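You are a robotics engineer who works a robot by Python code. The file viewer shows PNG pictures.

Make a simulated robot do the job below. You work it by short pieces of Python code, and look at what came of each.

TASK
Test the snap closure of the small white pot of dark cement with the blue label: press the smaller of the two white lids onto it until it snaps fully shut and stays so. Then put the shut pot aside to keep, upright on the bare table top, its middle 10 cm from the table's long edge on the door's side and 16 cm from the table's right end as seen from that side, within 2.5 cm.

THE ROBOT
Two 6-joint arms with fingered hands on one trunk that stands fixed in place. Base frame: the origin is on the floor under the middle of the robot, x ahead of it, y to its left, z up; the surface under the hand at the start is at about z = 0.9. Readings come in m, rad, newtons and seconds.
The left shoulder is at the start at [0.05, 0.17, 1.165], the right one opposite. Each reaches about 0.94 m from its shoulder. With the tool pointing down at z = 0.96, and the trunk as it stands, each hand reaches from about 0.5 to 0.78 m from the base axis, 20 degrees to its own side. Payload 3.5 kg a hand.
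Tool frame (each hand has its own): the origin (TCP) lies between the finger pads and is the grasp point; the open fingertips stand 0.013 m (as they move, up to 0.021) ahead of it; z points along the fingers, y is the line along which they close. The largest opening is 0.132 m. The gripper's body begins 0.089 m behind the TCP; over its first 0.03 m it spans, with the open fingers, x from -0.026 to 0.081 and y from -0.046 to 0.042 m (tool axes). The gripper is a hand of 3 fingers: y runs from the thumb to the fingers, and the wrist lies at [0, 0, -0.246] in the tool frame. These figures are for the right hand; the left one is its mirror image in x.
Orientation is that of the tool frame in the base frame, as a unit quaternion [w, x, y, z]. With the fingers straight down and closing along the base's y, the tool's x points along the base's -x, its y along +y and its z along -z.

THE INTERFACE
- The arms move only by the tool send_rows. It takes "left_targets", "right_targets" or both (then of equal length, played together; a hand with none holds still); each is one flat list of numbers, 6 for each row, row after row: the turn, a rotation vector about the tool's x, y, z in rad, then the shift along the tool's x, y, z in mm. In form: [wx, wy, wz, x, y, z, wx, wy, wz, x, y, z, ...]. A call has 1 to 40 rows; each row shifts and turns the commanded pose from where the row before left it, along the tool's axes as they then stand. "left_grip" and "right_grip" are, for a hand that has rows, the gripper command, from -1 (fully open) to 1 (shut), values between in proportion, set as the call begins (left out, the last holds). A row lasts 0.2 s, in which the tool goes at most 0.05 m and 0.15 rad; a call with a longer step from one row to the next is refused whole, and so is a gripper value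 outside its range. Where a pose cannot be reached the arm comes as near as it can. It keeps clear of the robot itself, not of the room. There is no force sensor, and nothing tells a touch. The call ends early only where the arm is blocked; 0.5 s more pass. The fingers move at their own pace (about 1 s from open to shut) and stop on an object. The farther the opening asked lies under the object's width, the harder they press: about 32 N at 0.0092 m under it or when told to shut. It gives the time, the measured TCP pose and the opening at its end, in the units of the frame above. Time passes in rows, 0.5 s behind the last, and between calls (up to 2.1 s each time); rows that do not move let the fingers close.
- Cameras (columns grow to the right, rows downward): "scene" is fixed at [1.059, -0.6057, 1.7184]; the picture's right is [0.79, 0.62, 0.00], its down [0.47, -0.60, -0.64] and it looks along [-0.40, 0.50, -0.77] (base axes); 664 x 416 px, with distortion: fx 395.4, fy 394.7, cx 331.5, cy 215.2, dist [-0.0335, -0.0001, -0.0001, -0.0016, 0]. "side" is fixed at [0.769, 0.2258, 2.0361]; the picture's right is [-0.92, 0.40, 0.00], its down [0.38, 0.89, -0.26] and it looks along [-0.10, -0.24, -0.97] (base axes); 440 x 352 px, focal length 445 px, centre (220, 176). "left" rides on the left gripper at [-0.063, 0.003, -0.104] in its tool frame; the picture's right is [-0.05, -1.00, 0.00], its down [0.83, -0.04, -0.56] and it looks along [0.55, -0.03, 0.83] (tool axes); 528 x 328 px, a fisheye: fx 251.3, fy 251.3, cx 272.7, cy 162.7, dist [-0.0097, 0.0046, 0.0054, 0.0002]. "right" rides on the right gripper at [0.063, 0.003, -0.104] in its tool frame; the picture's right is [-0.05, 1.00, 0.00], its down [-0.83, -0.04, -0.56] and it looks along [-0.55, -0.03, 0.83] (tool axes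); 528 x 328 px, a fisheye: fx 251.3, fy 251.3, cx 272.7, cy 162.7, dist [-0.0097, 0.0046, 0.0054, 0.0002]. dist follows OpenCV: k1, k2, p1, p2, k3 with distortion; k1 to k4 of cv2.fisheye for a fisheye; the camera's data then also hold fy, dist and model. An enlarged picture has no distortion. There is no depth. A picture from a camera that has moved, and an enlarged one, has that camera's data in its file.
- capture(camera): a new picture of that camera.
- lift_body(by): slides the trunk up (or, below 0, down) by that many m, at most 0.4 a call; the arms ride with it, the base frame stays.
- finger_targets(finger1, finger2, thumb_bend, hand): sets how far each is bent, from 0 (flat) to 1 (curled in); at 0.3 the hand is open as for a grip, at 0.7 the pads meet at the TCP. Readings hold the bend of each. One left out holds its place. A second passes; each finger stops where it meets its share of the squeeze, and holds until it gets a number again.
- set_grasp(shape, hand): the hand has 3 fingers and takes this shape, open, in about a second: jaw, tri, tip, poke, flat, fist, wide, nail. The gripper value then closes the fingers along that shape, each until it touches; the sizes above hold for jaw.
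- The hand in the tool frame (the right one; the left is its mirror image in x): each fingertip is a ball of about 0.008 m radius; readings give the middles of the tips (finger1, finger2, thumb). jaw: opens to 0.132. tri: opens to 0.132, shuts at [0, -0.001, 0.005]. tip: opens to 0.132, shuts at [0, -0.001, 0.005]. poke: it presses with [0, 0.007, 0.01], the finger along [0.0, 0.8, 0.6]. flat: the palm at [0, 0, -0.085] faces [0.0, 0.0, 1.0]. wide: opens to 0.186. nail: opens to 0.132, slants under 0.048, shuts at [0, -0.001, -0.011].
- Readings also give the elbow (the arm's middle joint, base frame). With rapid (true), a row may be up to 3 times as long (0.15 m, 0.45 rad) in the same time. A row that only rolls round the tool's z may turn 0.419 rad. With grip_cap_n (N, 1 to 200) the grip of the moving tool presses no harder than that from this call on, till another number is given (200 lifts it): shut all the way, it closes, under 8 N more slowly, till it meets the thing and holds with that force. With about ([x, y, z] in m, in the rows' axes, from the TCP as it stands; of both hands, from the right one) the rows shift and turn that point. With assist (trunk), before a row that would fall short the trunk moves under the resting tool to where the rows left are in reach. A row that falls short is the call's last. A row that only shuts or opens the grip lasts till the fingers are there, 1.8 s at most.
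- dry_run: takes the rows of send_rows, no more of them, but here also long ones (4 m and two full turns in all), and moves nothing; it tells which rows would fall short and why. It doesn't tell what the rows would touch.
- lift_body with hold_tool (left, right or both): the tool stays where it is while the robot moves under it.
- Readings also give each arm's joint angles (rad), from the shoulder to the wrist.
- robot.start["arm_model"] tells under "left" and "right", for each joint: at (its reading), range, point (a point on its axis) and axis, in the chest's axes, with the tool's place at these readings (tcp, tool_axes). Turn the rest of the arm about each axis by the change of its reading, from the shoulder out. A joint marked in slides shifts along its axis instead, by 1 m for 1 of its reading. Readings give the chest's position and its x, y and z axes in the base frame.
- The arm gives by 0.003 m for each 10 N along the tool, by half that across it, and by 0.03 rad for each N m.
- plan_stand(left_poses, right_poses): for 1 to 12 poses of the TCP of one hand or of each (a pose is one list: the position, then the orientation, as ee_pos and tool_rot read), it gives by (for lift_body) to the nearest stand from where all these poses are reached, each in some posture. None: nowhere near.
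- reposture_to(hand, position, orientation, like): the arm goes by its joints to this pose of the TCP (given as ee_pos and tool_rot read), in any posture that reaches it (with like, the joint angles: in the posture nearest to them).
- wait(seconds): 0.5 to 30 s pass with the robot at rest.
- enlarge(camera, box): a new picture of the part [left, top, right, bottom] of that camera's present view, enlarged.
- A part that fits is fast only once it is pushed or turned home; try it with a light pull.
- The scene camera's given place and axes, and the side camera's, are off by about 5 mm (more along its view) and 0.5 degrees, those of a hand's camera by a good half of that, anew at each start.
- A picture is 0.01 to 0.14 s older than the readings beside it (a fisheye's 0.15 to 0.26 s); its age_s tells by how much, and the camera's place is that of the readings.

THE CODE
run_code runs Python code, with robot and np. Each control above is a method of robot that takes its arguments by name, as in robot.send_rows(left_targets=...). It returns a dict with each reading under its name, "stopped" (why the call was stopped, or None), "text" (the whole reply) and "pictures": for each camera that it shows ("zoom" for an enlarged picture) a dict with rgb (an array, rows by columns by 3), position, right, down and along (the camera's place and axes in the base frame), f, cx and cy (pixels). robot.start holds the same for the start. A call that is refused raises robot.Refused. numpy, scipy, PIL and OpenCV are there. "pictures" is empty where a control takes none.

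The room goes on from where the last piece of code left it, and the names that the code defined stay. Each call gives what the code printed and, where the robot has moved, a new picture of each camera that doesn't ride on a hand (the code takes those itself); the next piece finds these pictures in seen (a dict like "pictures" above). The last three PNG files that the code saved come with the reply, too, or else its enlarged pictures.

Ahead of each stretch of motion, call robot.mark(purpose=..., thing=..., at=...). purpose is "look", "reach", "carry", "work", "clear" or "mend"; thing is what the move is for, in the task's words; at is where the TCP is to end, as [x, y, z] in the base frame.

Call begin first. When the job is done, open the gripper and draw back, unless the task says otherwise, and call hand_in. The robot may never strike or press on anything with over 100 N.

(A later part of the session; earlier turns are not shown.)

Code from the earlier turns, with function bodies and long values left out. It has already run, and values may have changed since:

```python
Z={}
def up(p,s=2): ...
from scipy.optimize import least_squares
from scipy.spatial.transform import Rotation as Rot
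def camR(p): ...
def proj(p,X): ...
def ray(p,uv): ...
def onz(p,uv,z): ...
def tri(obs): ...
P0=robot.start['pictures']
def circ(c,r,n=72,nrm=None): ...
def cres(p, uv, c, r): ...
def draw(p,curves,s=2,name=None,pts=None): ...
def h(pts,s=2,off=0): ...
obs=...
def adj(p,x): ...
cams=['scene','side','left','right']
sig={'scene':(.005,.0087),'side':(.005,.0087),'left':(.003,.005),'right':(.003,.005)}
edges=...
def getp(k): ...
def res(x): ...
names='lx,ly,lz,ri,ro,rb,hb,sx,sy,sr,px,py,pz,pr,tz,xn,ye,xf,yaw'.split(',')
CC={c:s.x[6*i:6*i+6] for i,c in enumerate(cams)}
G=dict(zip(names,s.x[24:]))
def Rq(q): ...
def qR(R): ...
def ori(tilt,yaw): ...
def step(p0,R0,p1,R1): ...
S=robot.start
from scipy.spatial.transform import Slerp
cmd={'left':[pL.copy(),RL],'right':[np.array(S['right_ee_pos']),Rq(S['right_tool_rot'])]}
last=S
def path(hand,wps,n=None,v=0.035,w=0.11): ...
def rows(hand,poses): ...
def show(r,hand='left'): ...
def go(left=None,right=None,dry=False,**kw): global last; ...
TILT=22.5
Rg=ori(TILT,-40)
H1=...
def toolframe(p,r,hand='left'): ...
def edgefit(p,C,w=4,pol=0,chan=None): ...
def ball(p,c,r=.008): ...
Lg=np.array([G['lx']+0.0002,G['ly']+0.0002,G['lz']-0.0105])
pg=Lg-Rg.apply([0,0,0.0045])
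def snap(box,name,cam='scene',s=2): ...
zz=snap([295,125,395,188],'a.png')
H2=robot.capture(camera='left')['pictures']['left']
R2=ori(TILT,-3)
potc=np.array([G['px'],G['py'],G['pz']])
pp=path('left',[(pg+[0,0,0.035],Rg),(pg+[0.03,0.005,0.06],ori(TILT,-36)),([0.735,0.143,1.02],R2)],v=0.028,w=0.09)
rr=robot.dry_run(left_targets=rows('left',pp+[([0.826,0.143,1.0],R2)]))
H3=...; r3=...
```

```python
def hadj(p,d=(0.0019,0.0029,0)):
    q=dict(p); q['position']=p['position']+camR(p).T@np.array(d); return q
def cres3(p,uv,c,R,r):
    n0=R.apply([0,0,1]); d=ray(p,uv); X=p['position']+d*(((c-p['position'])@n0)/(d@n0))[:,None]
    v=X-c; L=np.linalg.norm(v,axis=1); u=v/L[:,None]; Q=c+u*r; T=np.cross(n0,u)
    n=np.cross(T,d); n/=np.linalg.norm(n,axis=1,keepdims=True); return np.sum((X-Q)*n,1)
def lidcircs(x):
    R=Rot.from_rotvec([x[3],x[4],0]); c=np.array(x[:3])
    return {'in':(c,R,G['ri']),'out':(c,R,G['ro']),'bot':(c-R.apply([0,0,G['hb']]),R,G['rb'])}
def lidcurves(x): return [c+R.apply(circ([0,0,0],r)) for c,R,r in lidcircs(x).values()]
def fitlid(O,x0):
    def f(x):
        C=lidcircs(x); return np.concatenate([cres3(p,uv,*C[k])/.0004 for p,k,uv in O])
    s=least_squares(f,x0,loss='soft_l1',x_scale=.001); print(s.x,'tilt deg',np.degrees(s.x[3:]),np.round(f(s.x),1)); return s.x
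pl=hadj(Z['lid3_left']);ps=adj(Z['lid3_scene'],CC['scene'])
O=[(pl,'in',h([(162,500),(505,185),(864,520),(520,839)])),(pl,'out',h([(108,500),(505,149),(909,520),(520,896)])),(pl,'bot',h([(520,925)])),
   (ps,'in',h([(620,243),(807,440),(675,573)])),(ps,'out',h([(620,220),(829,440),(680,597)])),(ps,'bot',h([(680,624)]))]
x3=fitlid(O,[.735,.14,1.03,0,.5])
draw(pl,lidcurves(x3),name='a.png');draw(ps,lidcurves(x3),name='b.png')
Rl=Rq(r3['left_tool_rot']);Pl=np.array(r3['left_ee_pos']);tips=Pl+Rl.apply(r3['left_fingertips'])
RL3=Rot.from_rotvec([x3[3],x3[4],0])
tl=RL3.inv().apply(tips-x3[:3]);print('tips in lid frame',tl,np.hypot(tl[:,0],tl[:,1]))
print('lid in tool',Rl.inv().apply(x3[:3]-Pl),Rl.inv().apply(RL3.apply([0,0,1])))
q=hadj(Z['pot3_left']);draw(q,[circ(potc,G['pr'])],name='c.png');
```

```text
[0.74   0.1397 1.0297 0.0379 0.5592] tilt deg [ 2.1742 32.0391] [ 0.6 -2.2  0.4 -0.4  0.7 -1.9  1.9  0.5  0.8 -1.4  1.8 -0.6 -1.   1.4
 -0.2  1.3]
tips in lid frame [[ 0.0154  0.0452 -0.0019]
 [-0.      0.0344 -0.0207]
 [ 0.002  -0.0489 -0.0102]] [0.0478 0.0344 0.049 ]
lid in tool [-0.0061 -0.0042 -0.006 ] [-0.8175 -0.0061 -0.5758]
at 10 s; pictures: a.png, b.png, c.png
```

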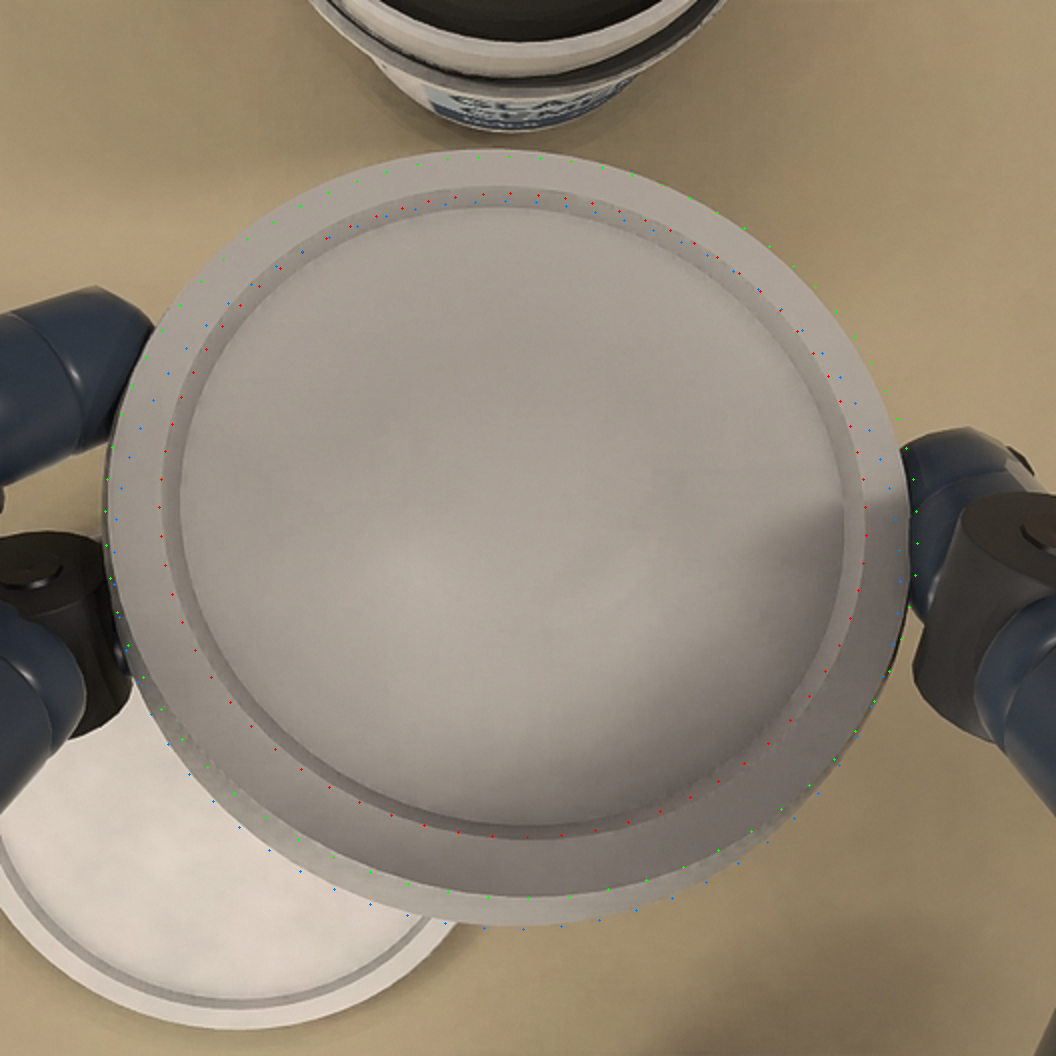

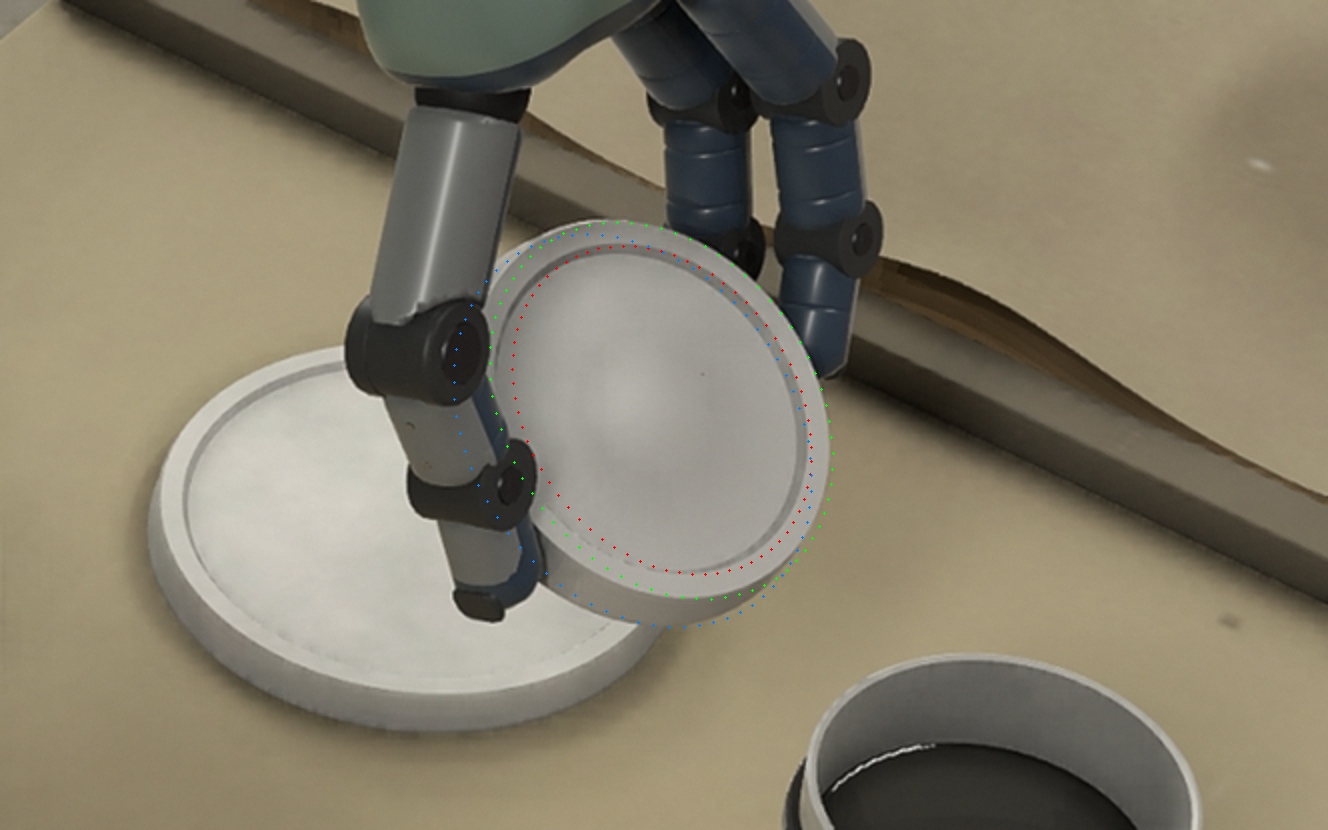

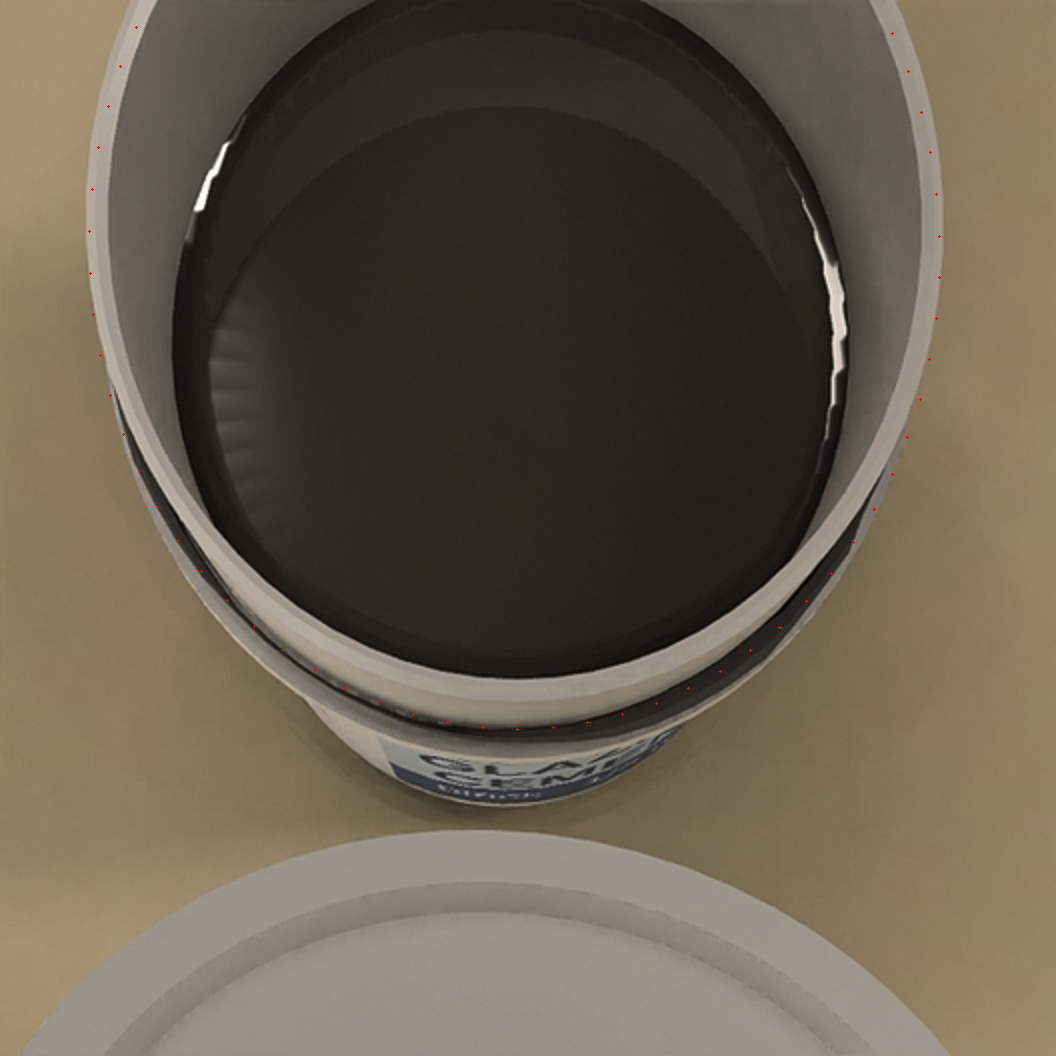

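```python
# nominal mount of the left camera, from the start (arm model is free of noise)
am=S['arm_model']['left']; Rt0=Rot.from_matrix(np.array(am['tool_axes']).T); pt0=np.array(am['tcp'])+np.array(S['chest position'])
mR=Rt0.inv()*Rot.from_matrix(camR(P0['left']).T); mp=Rt0.inv().apply(P0['left']['position']-pt0); print(mp)
def toolpose(p):
    R=Rot.from_matrix(camR(p).T)*mR.inv(); return p['position']-R.apply(mp),R
print(toolpose(H3)[0],cmd['left'][0],(toolpose(H3)[1]*cmd['left'][1].inv()).as_rotvec())
def cadj(p,x):
    q=dict(p); M=camR(p); R=Rot.from_rotvec(M.T@x[3:6]).as_matrix(); q['position']=p['position']+M.T@x[:3]
    for k in ['right','down','along']: q[k]=R@p[k]
    return q
Z['H1_left']=H1;Z['H3_left']=H3;Z['H2_left']=H2
OB=[]
for n,o in obs.items():
    for k,uv in o.items(): OB.append((k,{'lid_in':'L0in','lid_out':'L0out','lid_bot':'L0bot'}.get(n,n),uv))
OB+=[('lid1_left','L0in',h([(186,535),(848,535),(517,202),(517,869)])),('lid1_left','L0out',h([(139,532),(895,532),(517,151),(517,913)])),
 ('pot3_left','pot_out',h([(87,230),(943,230),(515,699)])),('pot3_left','pot_in',h([(108,230),(922,230),(515,678)])),
 ('pot_scene','pot_in',h([(489,290),(650,177),(865,330),(710,441)])),('pot_side','pot_in',h([(177,262),(467,262),(322,113),(322,410)],1.5)),
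 ('lid3_left','L3in',h([(162,500),(505,185),(864,520),(520,839)])),('lid3_left','L3out',h([(108,500),(505,149),(909,520),(520,896)])),('lid3_left','L3bot',h([(520,925)])),
 ('lid3_scene','L3in',h([(620,243),(807,440),(675,573),(497,340),(540,272)])),('lid3_scene','L3out',h([(620,220),(829,440),(680,597),(545,530)])),('lid3_scene','L3bot',h([(680,624),(545,582)])),
 ('lid3_side','L3out',h([(334,330),(455,486),(445,190)]))]
tips1=np.array([[-0.0122, 0.0632, 0.0044], [0.0122, 0.0628, 0.0047], [0.0001, -0.0643, 0.0038]])
p1,R1=toolpose(H1); T1=p1+R1.apply(tips1)
PT=[('h1_scene',T1,h([(820,347),(799,326),(378,392)])),('H1_left',T1,h([(287,237),(302,312),(766,296)]))]
def A(k,C): 
    c=k.split('_')[-1]; return cadj(getp(k),C[c])
names2='lx,ly,lz,ri,ro,rb,hb,sx,sy,sr,px,py,pz,pr,tz,xn,ye,xf,yaw,pi,ax,ay,az,wx,wy'.split(',')
I=Rot.identity()
def res2(x,verbose=False):
    C={c:x[6*i:6*i+6] for i,c in enumerate(cams)}; g=dict(zip(names2,x[24:]))
    cs={'spool':(np.array([g['sx'],g['sy'],g['tz']+.001]),I,g['sr']),'pot_out':(np.array([g['px'],g['py'],g['pz']-.0004]),I,g['pr']),'pot_in':(np.array([g['px'],g['py'],g['pz']]),I,g['pi'])}
    for nm,c,R in [('L0',np.array([g['lx'],g['ly'],g['lz']]),I),('L3',np.array([g['ax'],g['ay'],g['az']]),Rot.from_rotvec([g['wx'],g['wy'],0]))]:
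        cs[nm+'in']=(c,R,g['ri']);cs[nm+'out']=(c,R,g['ro']);cs[nm+'bot']=(c-R.apply([0,0,g['hb']]),R,g['rb'])
    r=[]
    for k,n,uv in OB:
        e=cres3(A(k,C),uv,*cs[n]); r+=list(e/.0004)
        if verbose: print(k,n,np.round(e*1000,1))
    for k,X,uv in PT:
        p=A(k,C); e=np.cross(X-p['position'],ray(p,uv)); r+=list(e.ravel()/.0007)
        if verbose: print(k,np.round(np.linalg.norm(e,axis=1)*1000,1))
    for n,L in edges.items():
        for k,uv in L:
            X=onz(A(k,C),uv,g['tz']); a=X[:,0]+g['yaw']*X[:,1]; b=X[:,1]-g['yaw']*(X[:,0]-.5)
            r+=list({'near':a-g['xn'],'far':a-g['xf'],'end':b-g['ye']}[n]/(.0007 if k in Z else .003))
    for c in cams: r+=list(C[c][:3]/sig[c][0])+list(C[c][3:]/sig[c][1])
    return np.array(r)
x0=np.r_[np.zeros(24),[G[n] for n in names],.0375,x3]
s2=least_squares(res2,x0,loss='soft_l1',x_scale=.001)
cov=np.linalg.inv(s2.jac.T@s2.jac)
print([(n,round(float(v),4),round(float(e),4)) for n,v,e in zip(names2,s2.x[24:],np.sqrt(np.diag(cov))[24:])])
print(s2.x[:24].reshape(4,6)); res2(s2.x,True)
C2={c:s2.x[6*i:6*i+6] for i,c in enumerate(cams)}; G=dict(zip(names2,s2.x[24:]))
x3=np.array([G[k] for k in ['ax','ay','az','wx','wy']]); potc=np.array([G['px'],G['py'],G['pz']])
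draw(A('lid3_left',C2),lidcurves(x3),name='a.png');draw(A('lid3_scene',C2),lidcurves(x3),name='b.png');draw(A('pot3_left',C2),[circ(potc,G['pr']),circ(potc,G['pi'])],name='c.png')
Pl,Rl=toolpose(H3);tips=Pl+Rl.apply(r3['left_fingertips']);RL3=Rot.from_rotvec([x3[3],x3[4],0])
tl=RL3.inv().apply(tips-x3[:3]);print('tips in lid frame',tl,np.hypot(tl[:,0],tl[:,1]),np.degrees(x3[3:]))
print('lid in tool',Rl.inv().apply(x3[:3]-Pl),Rl.inv().apply(RL3.apply([0,0,1])))
```

```text
[-0.0633  0.002  -0.1042]
[0.7368 0.1429 1.0202] [0.735 0.143 1.02 ] [ 0.0023 -0.0017  0.0008]
[('lx', 0.5489, 0.0004), ('ly', 0.0994, 0.0005), ('lz', 0.9531, 0.0006), ('ri', 0.0359, 0.0001), ('ro', 0.0411, 0.0001), ('rb', 0.0432, 0.0002), ('hb', 0.01, 0.0004), ('sx', 0.549, 0.0005), ('sy', 0.0993, 0.0006), ('sr', 0.0301, 0.0002), ('px', 0.832, 0.0006), ('py', 0.1372, 0.0006), ('pz', 0.9782, 0.0009), ('pr', 0.0398, 0.0002), ('tz', 0.8993, 0.0008), ('xn', 0.4724, 0.0006), ('ye', -0.3135, 0.0018), ('xf', 1.0923, 0.0021), ('yaw', -0.0012, 0.0025), ('pi', 0.0375, 0.0002), ('ax', 0.7396, 0.0005), ('ay', 0.1384, 0.0005), ('az', 1.0292, 0.0007), ('wx', 0.0899, 0.0132), ('wy', 0.5232, 0.0119)]
[[ 0.0053  0.0008 -0.0151 -0.0011 -0.0011 -0.0038]
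 [-0.0011 -0.0021 -0.0075 -0.0003  0.0009  0.0063]
 [ 0.0029  0.0043  0.      0.0089 -0.0012 -0.0014]
 [-0.0006 -0.0006  0.0007 -0.0029  0.0001 -0.0025]]
lid_scene L0in [-0.1 -0.  -0.3  0.2  0.7 -0.1]
lid_left L0in [ 0.2  0.1 -0.2 -0.1 -0.   1.1]
lid_right L0in [ 0.  -0.1 -0.2 -0.3  1.2  0.8]
lid_side L0in [-0.2  0.2 -0.  -0. ]
lid_scene L0out [-0.  -0.1 -0.2 -0. ]
lid_left L0out [ 0.2  0.4 -0.  -0.1]
lid_right L0out [ 0.1 -0.7  0.2 -0.2]
lid_side L0out [-0.2 -0.4 -0.2 -0. ]
lid_scene L0bot [ 0.   0.  -0.2]
lid_left L0bot [0.1 0.2 0.1]
lid_right L0bot [ 0.1 -0.1 -0.1]
lid_side L0bot [-0.2 -0.3]
lid_scene spool [-0.1 -0.1 -0. ]
lid_left spool [ 0.   0.2 -0.1]
lid_right spool [ 0.   0.1 -0. ]
pot_scene pot_out [-0.1  0.1  0.1  0.1]
pot_side pot_out [-0.  -0.1 -0.2 -0.1]
lid1_left L0in [ 0.1 -0.1  0.2 -0.1]
lid1_left L0out [ 0.2  0.   0.3 -0. ]
pot3_left pot_out [-0.2  0.   0.7]
pot3_left pot_in [-0.5 -0.2  0.2]
pot_scene pot_in [-0.1  0.4 -0.  -0. ]
pot_side pot_in [ 0.3 -0.1 -0.1  0.1]
lid3_left L3in [ 0.3 -0.2 -0.1 -0. ]
lid3_left L3out [0.4 0.  0.3 0.2]
lid3_left L3bot [0.1]
lid3_scene L3in [-0.2  0.  -0.1 -0.6  0.1]
lid3_scene L3out [-0.2  0.  -0.1  0.2]
lid3_scene L3bot [0.  0.1]
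lid3_side L3out [ 0.1 -0.4 -0.1]
h1_scene [0.2 0.3 0.8]
H1_left [1.1 1.7 0.8]
tips in lid frame [[ 0.0165  0.0449 -0.0056]
 [ 0.0003  0.0333 -0.0232]
 [ 0.0019 -0.0494 -0.0086]] [0.0478 0.0333 0.0495] [ 5.1497 29.9779]
lid in tool [-0.0063 -0.0043 -0.0071] [-0.7955 -0.0579 -0.6032]
at 10 s; pictures: a.png, b.png, c.png
```

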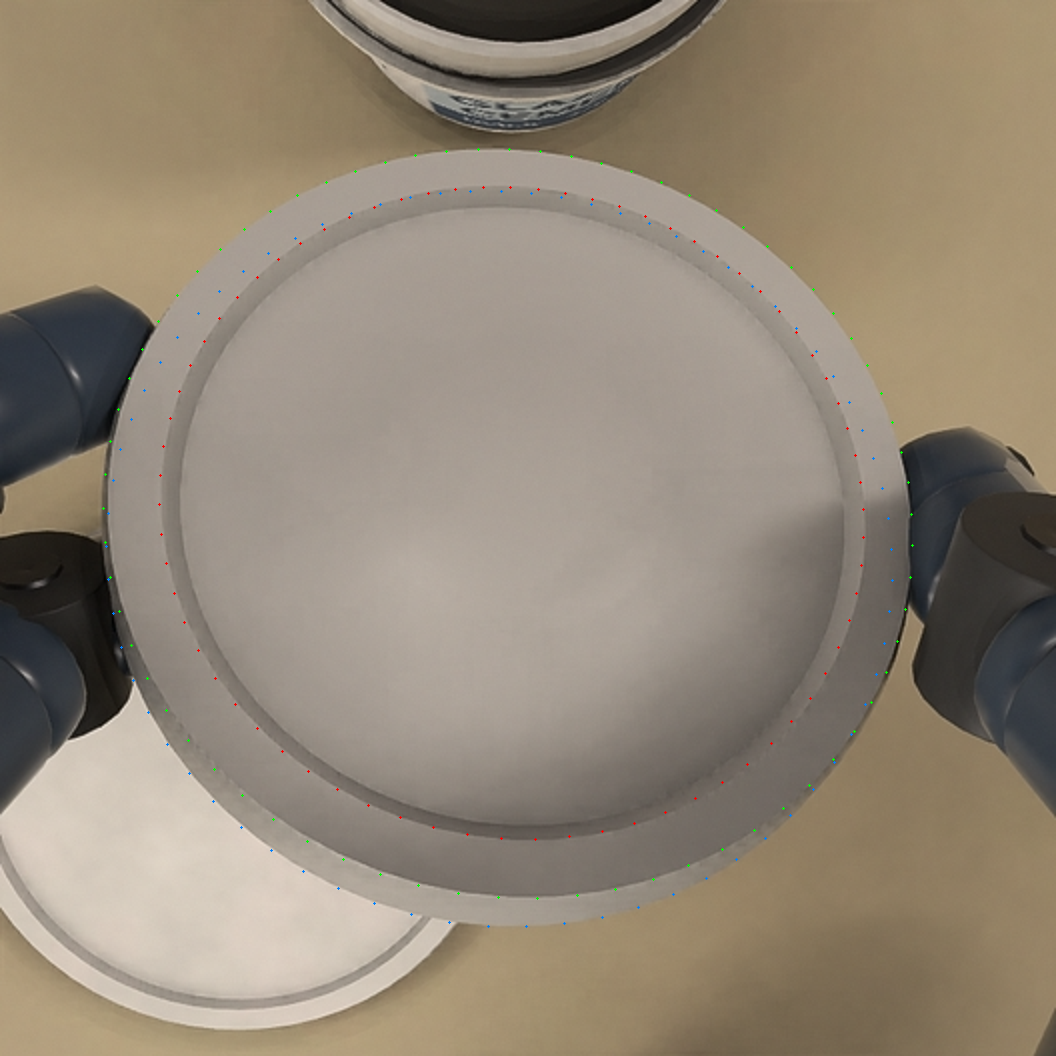

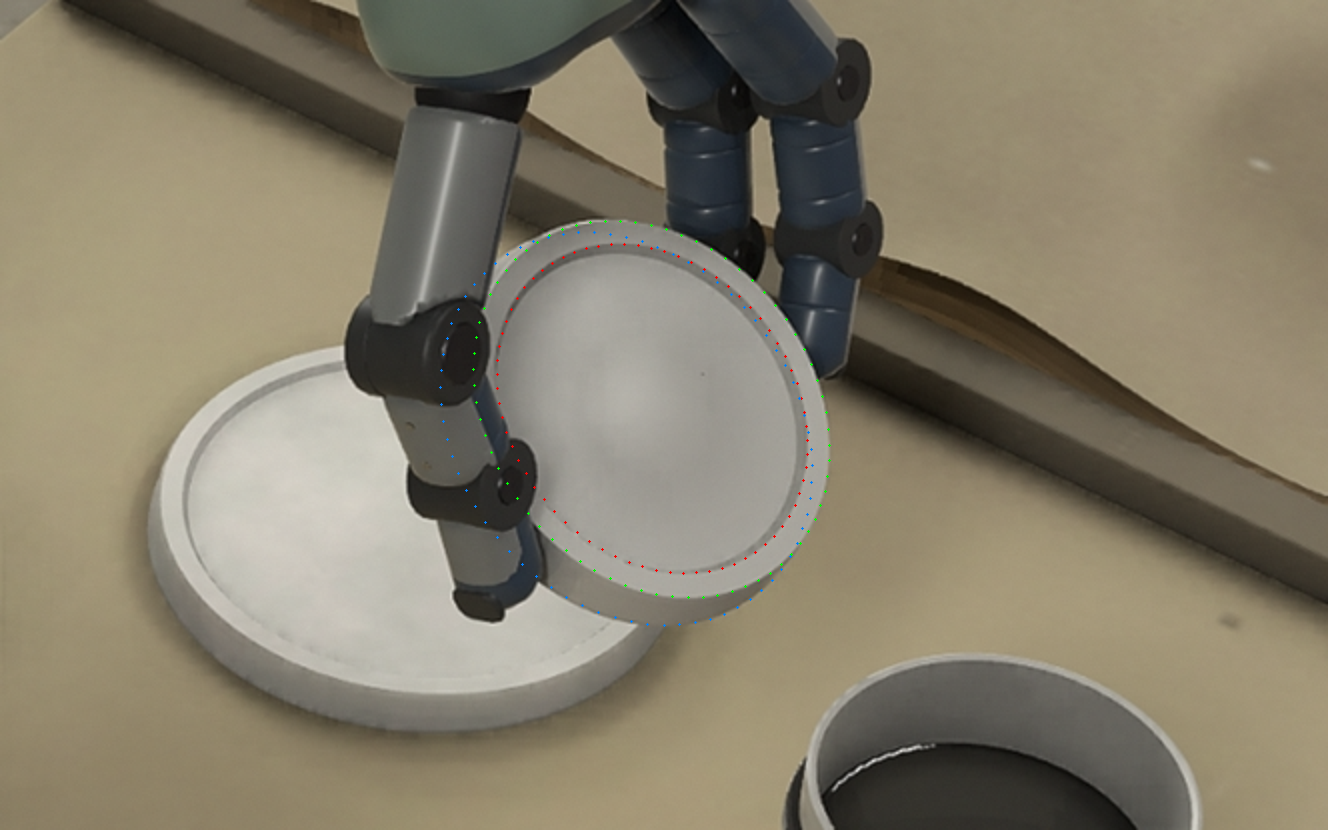

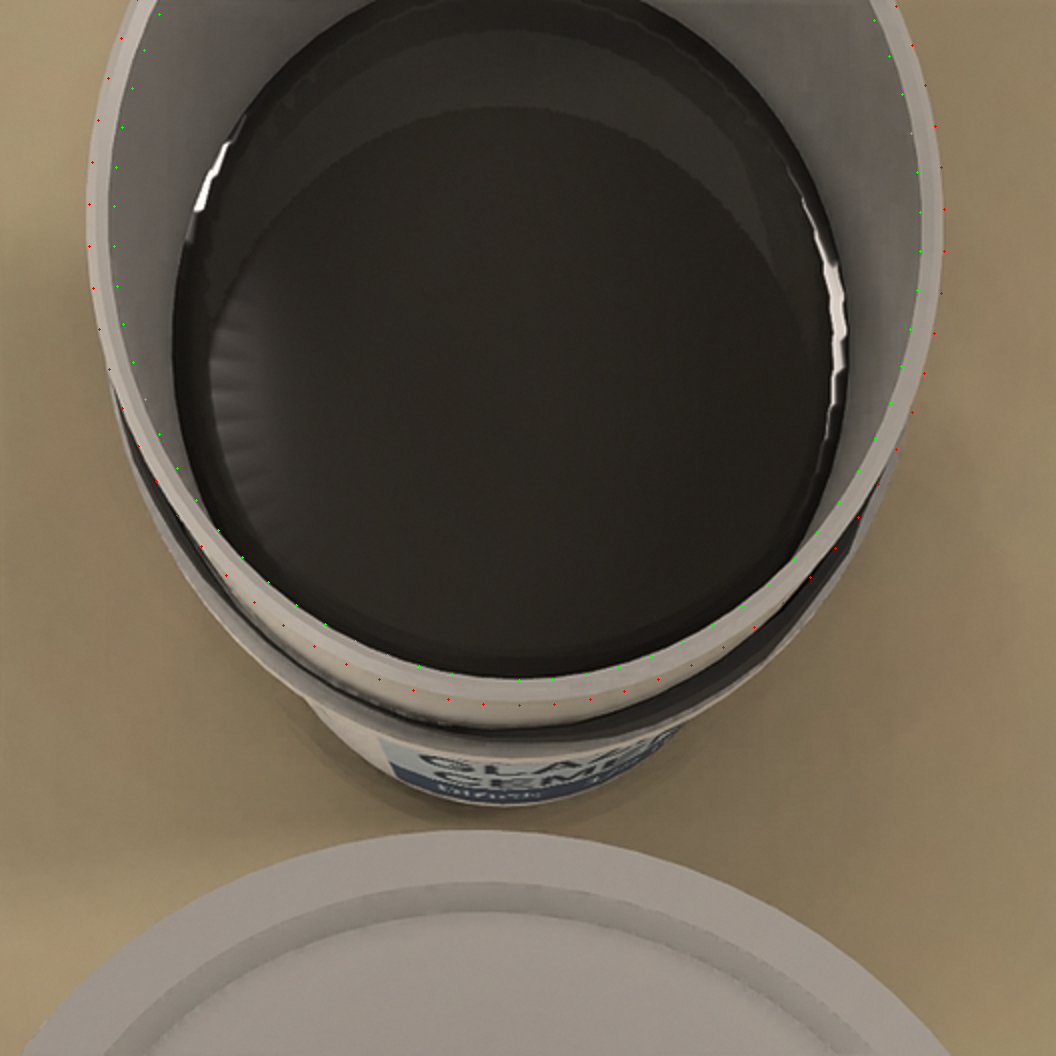

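```python
lid_t=Rl.inv().apply(x3[:3]-Pl); 
R4=RL3.inv()*Rl
tgt=potc+[0,0,0.036]
p4=tgt-R4.apply(lid_t)-[0.001,0,0]
print(p4,R4.as_matrix())
mid=(cmd['left'][0]+p4)/2+[0,0,0.006]
pp=path('left',[(mid,Slerp([0,1],Rot.concatenate([cmd['left'][1],R4]))(0.55)),(p4,R4)],n=8)
rr=robot.dry_run(left_targets=rows('left',pp));print(rr['text'][:300])
if 'every row is in reach' in rr['text']:
    robot.mark(purpose='carry',thing='the smaller white lid, levelled over the pot of cement',at=[float(v) for v in p4])
    go(left=pp); r4=last
    H4=robot.capture(camera='left')['pictures']['left']
    Z['lid4_left']=snap([170,55,380,255],'b.png','left')
    Z['lid4_scene']=snap([385,145,485,220],'a.png')
    Z['lid4_side']=snap([140,235,230,307],'c.png','side')
    print(toolpose(H4)[0]-cmd['left'][0],(toolpose(H4)[1]*cmd['left'][1].inv()).as_rotvec(),last['left_bend'])
```

```text
[0.8332 0.1409 1.0047] [[-0.606   0.0664  0.7927]
 [-0.0058  0.9961 -0.0879]
 [-0.7955 -0.0579 -0.6032]]
every row is in reach
left fingertips at the last pose, as now bent (base frame): [[0.847, 0.182, 1.011], [0.831, 0.17, 0.993], [0.833, 0.088, 1.007]]
t 12.2 stopped None | pos [0.8344 0.1415 1.0066] err mm [1.1988 0.6429 1.923 ] rot err [ 0.0004 -0.001  -0.0022] w 0.0686 
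 tips [[-0.0121, 0.0418, 0.0054], [0.0123, 0.0287, 0.0031], [-0.0003, -0.0529, 0.0039]] q [-0.01, 1.557, 0.0, 0.168, 0.136, -0.641, 1.473] chest [0.0003, 0.0004, 1.1639]
[0.     0.0004 0.0021] [-0.0003 -0.0017 -0.0025] [0.5, 0.57, 0.45]
at 12 s; pictures: scene, side, b.png, a.png, c.png
```

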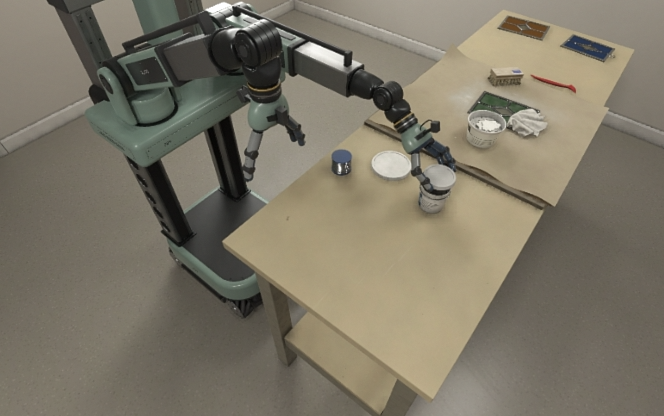

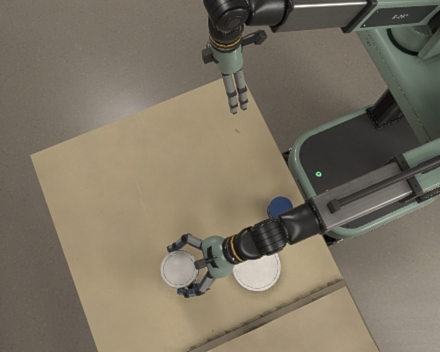

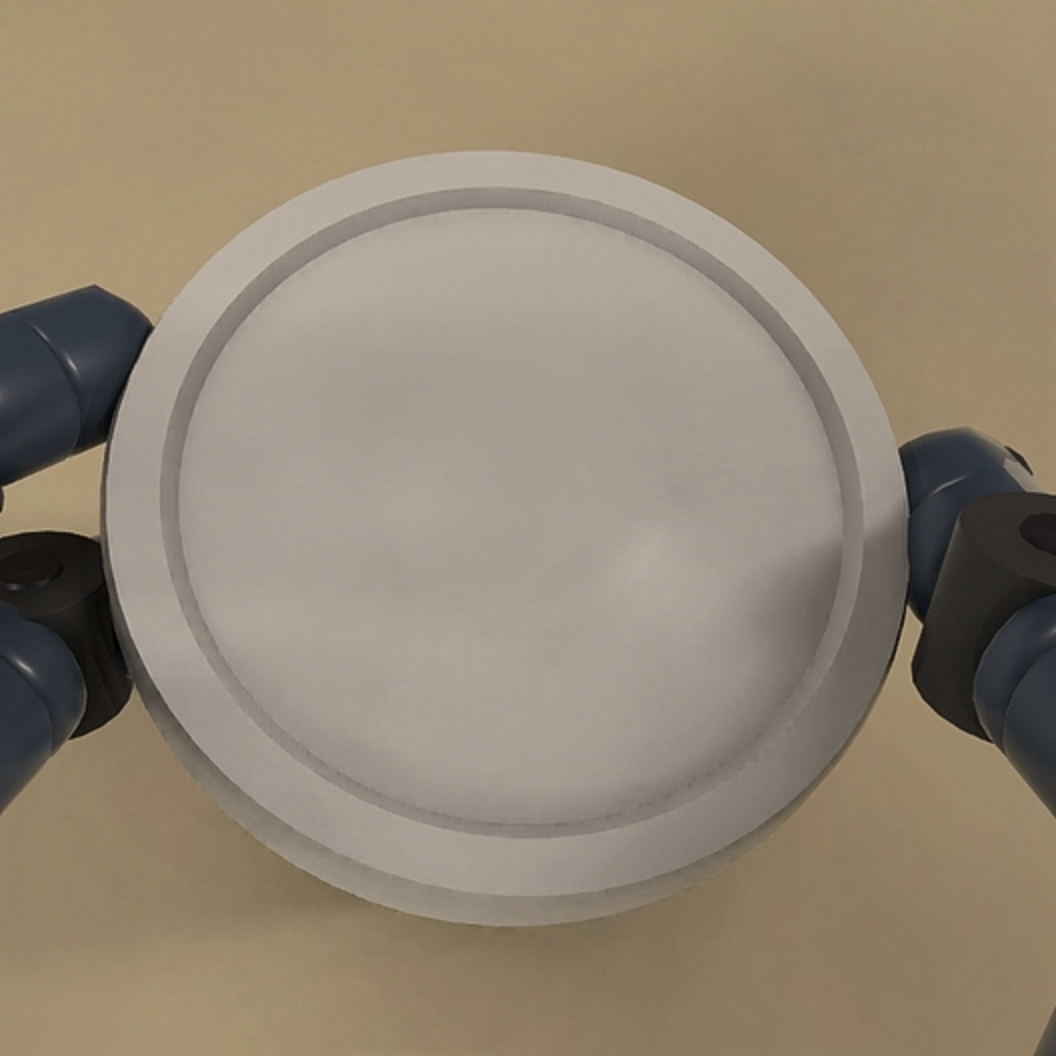

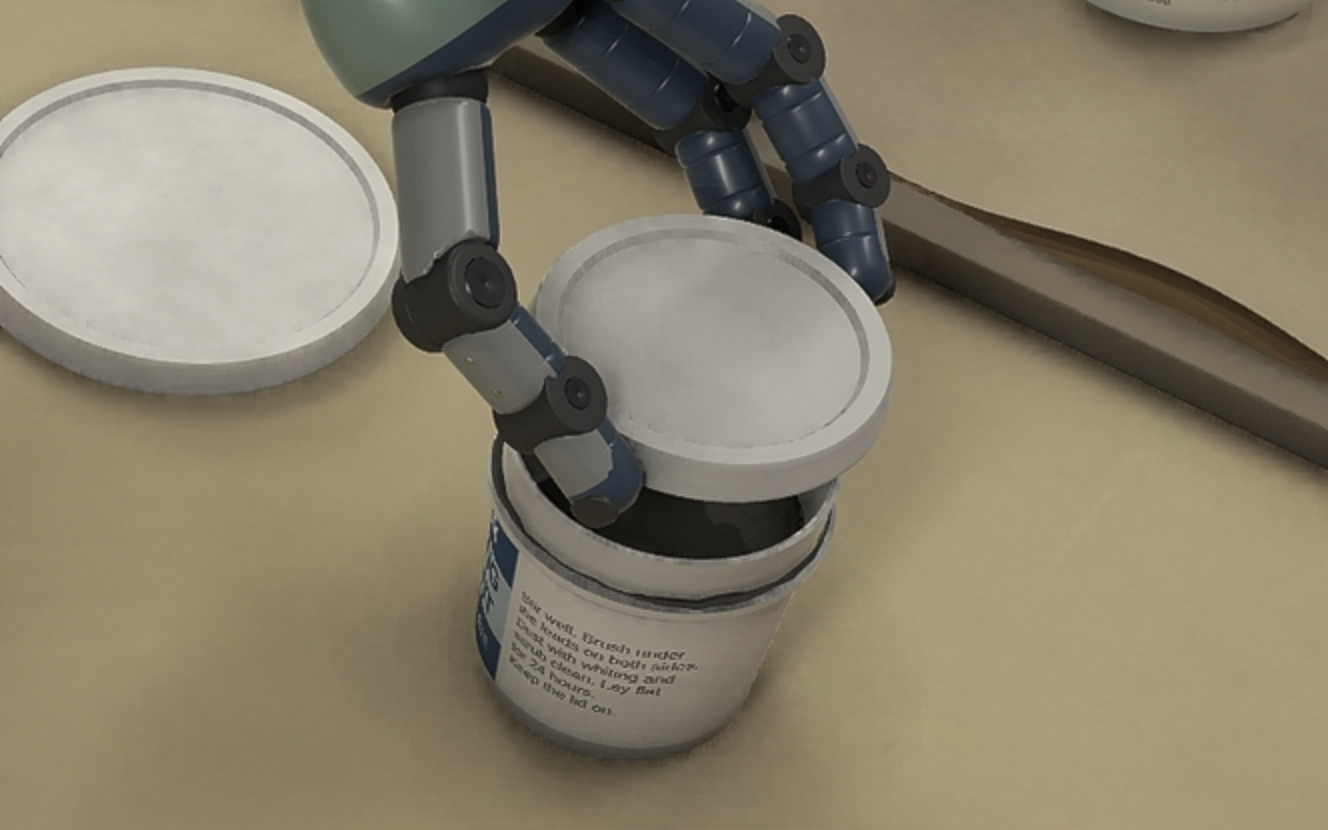

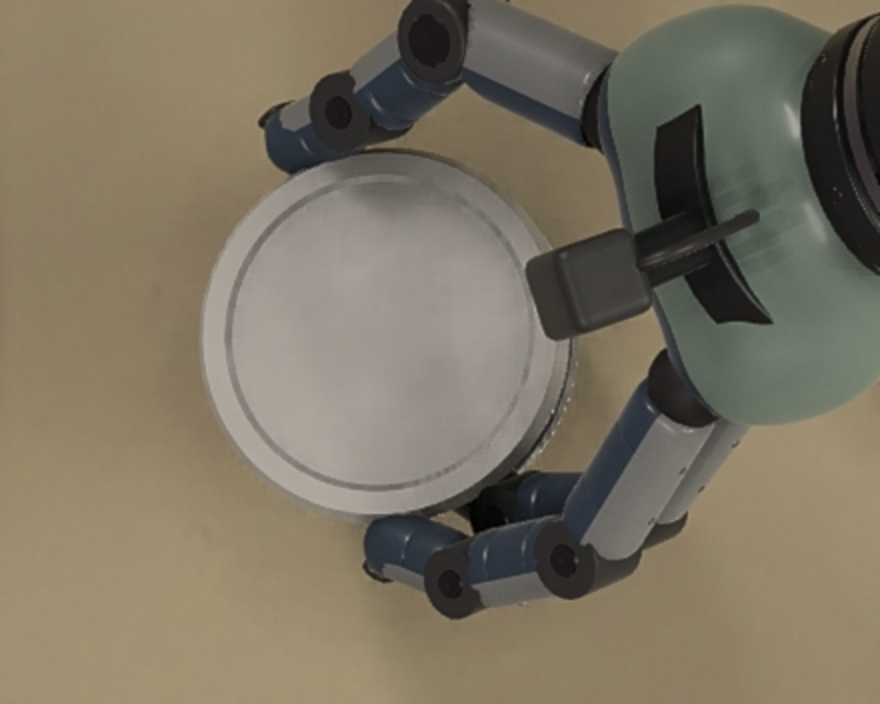

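```python
robot.mark(purpose='mend',thing='the smaller white lid: draw the finger from under its edge',at=[float(v) for v in p4])
last=robot.finger_targets(finger2=0.38,hand='left'); show(last); print(last['left_bend']); r5=last
H5=robot.capture(camera='left')['pictures']['left']
Z['lid5_left']=snap([170,55,380,255],'b.png','left')
Z['lid5_scene']=snap([385,145,485,220],'a.png')
Z['lid5_side']=snap([140,235,230,307],'c.png','side')
```

```text
t 13.3 stopped None | pos [0.8343 0.1415 1.0066] err mm [1.0988 0.6429 1.923 ] rot err [-0.0014 -0.001  -0.0031] w 0.0805 
 tips [[-0.0121, 0.0418, 0.0054], [0.012, 0.0581, 0.0048], [-0.0003, -0.0524, 0.004]] q [-0.01, 1.557, 0.0, 0.168, 0.136, -0.641, 1.473] chest [0.0002, 0.0004, 1.1639]
[0.49, 0.4, 0.45]
at 13 s; pictures: scene, side, b.png, a.png, c.png
```

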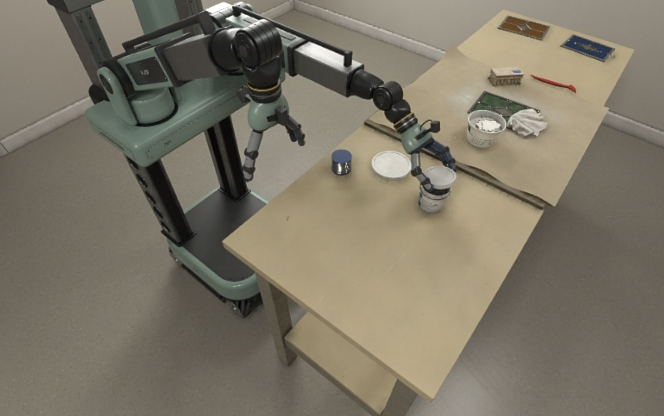

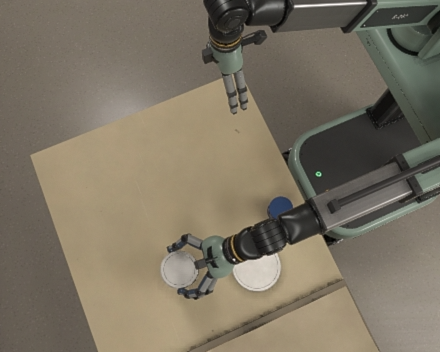

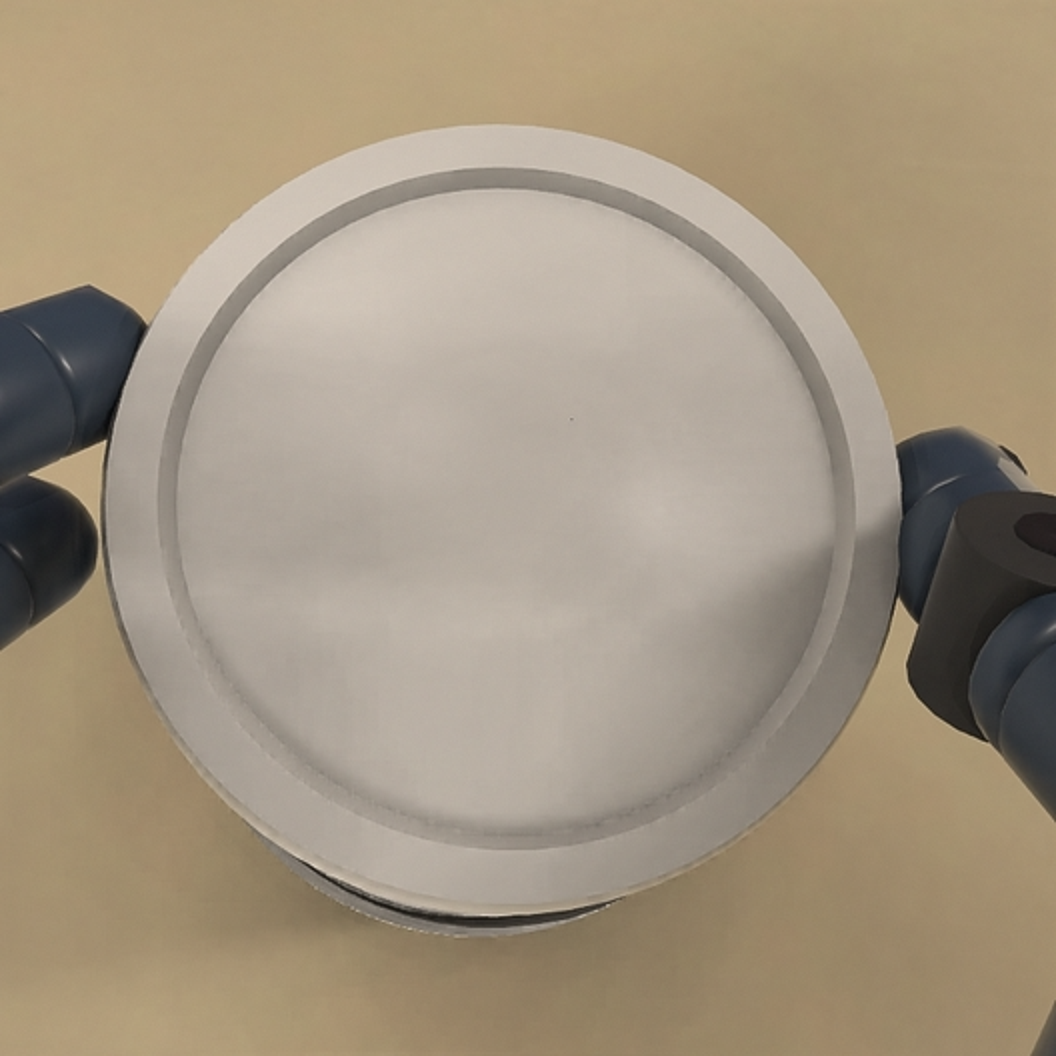

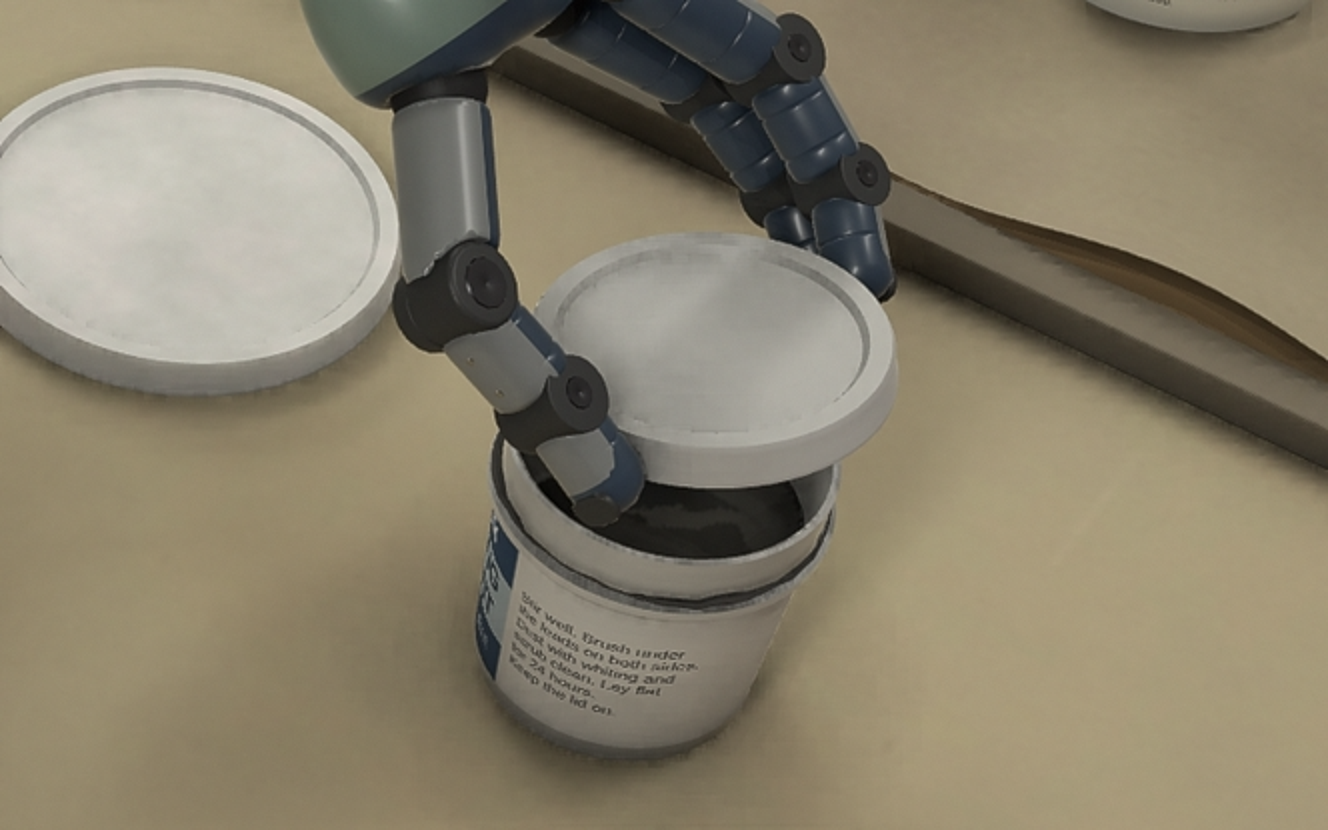

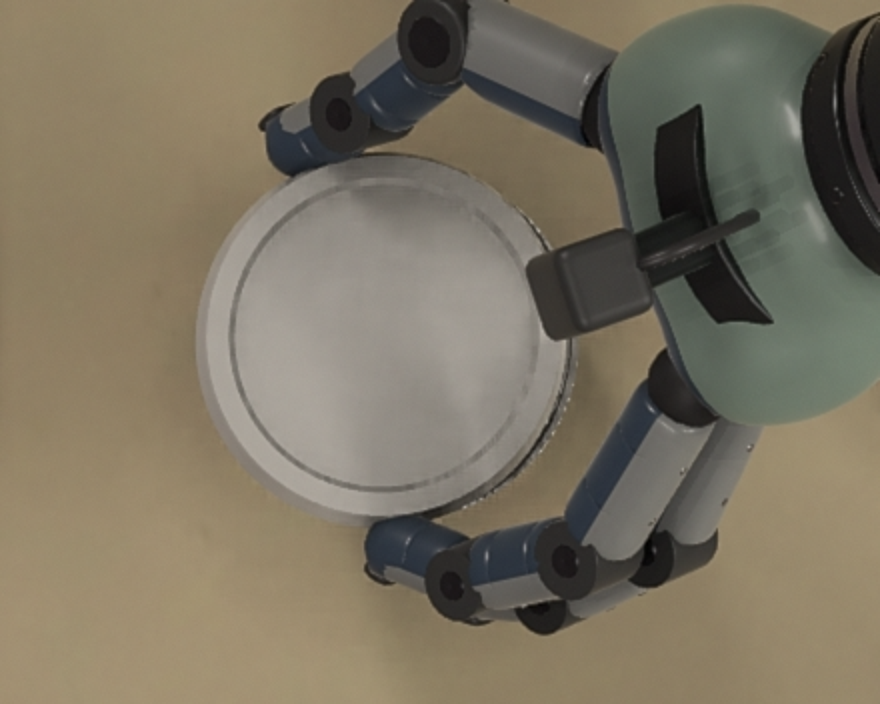

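```python
pl=A('lid5_left',C2);ps=A('lid5_scene',C2);pd=A('lid5_side',C2)
O=[(pl,'in',h([(159,505),(505,167),(856,510),(510,850)])),(pl,'out',h([(107,505),(505,124),(900,510),(510,903)])),
   (ps,'in',h([(710,248),(870,345),(710,431)])),(ps,'out',h([(710,232),(894,345),(720,447)])),(ps,'bot',h([(730,488)])),
   (pd,'in',h([(229,338),(385,178),(385,493)])),(pd,'out',h([(207,338),(385,515)])),(pd,'bot',h([(196,342)]))]
x5=fitlid(O,[*tgt,0,-.1])
def autolid(ps_,x,w=2.0,kinds=('in','out')):
    O=[]
    for p in ps_:
        for k,C in zip(['in','out','bot'],lidcurves(x)):
            if k not in kinds: continue
            uv,st=edgefit(p,C,w=w*(1.5 if p['rgb'].shape[0]==528 else 1)); O.append((p,k,uv[st>1.5]))
    return O
print(x5[:3]-potc)
print('bottom centre - pot',lidcircs(x5)['bot'][0]-potc)
draw(pl,lidcurves(x5),name='a.png');draw(ps,lidcurves(x5)+[circ(potc,G['pr'])],name='b.png');draw(pd,lidcurves(x5),name='c.png');
```

```text
[ 0.8327  0.138   1.0141 -0.0494 -0.1246] tilt deg [-2.8315 -7.1401] [-1.6  0.9 -0.5 -5.7 -1.5  0.6  0.7 -5.   1.6 -1.4  0.8 -0.3 -2.   0.1
 -0.5 -1.3 -0.4  0.6 -0.9  1.4 -1.8]
[0.0006 0.0008 0.0359]
bottom centre - pot [0.0019 0.0003 0.026 ]
at 13 s; pictures: a.png, b.png, c.png
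```

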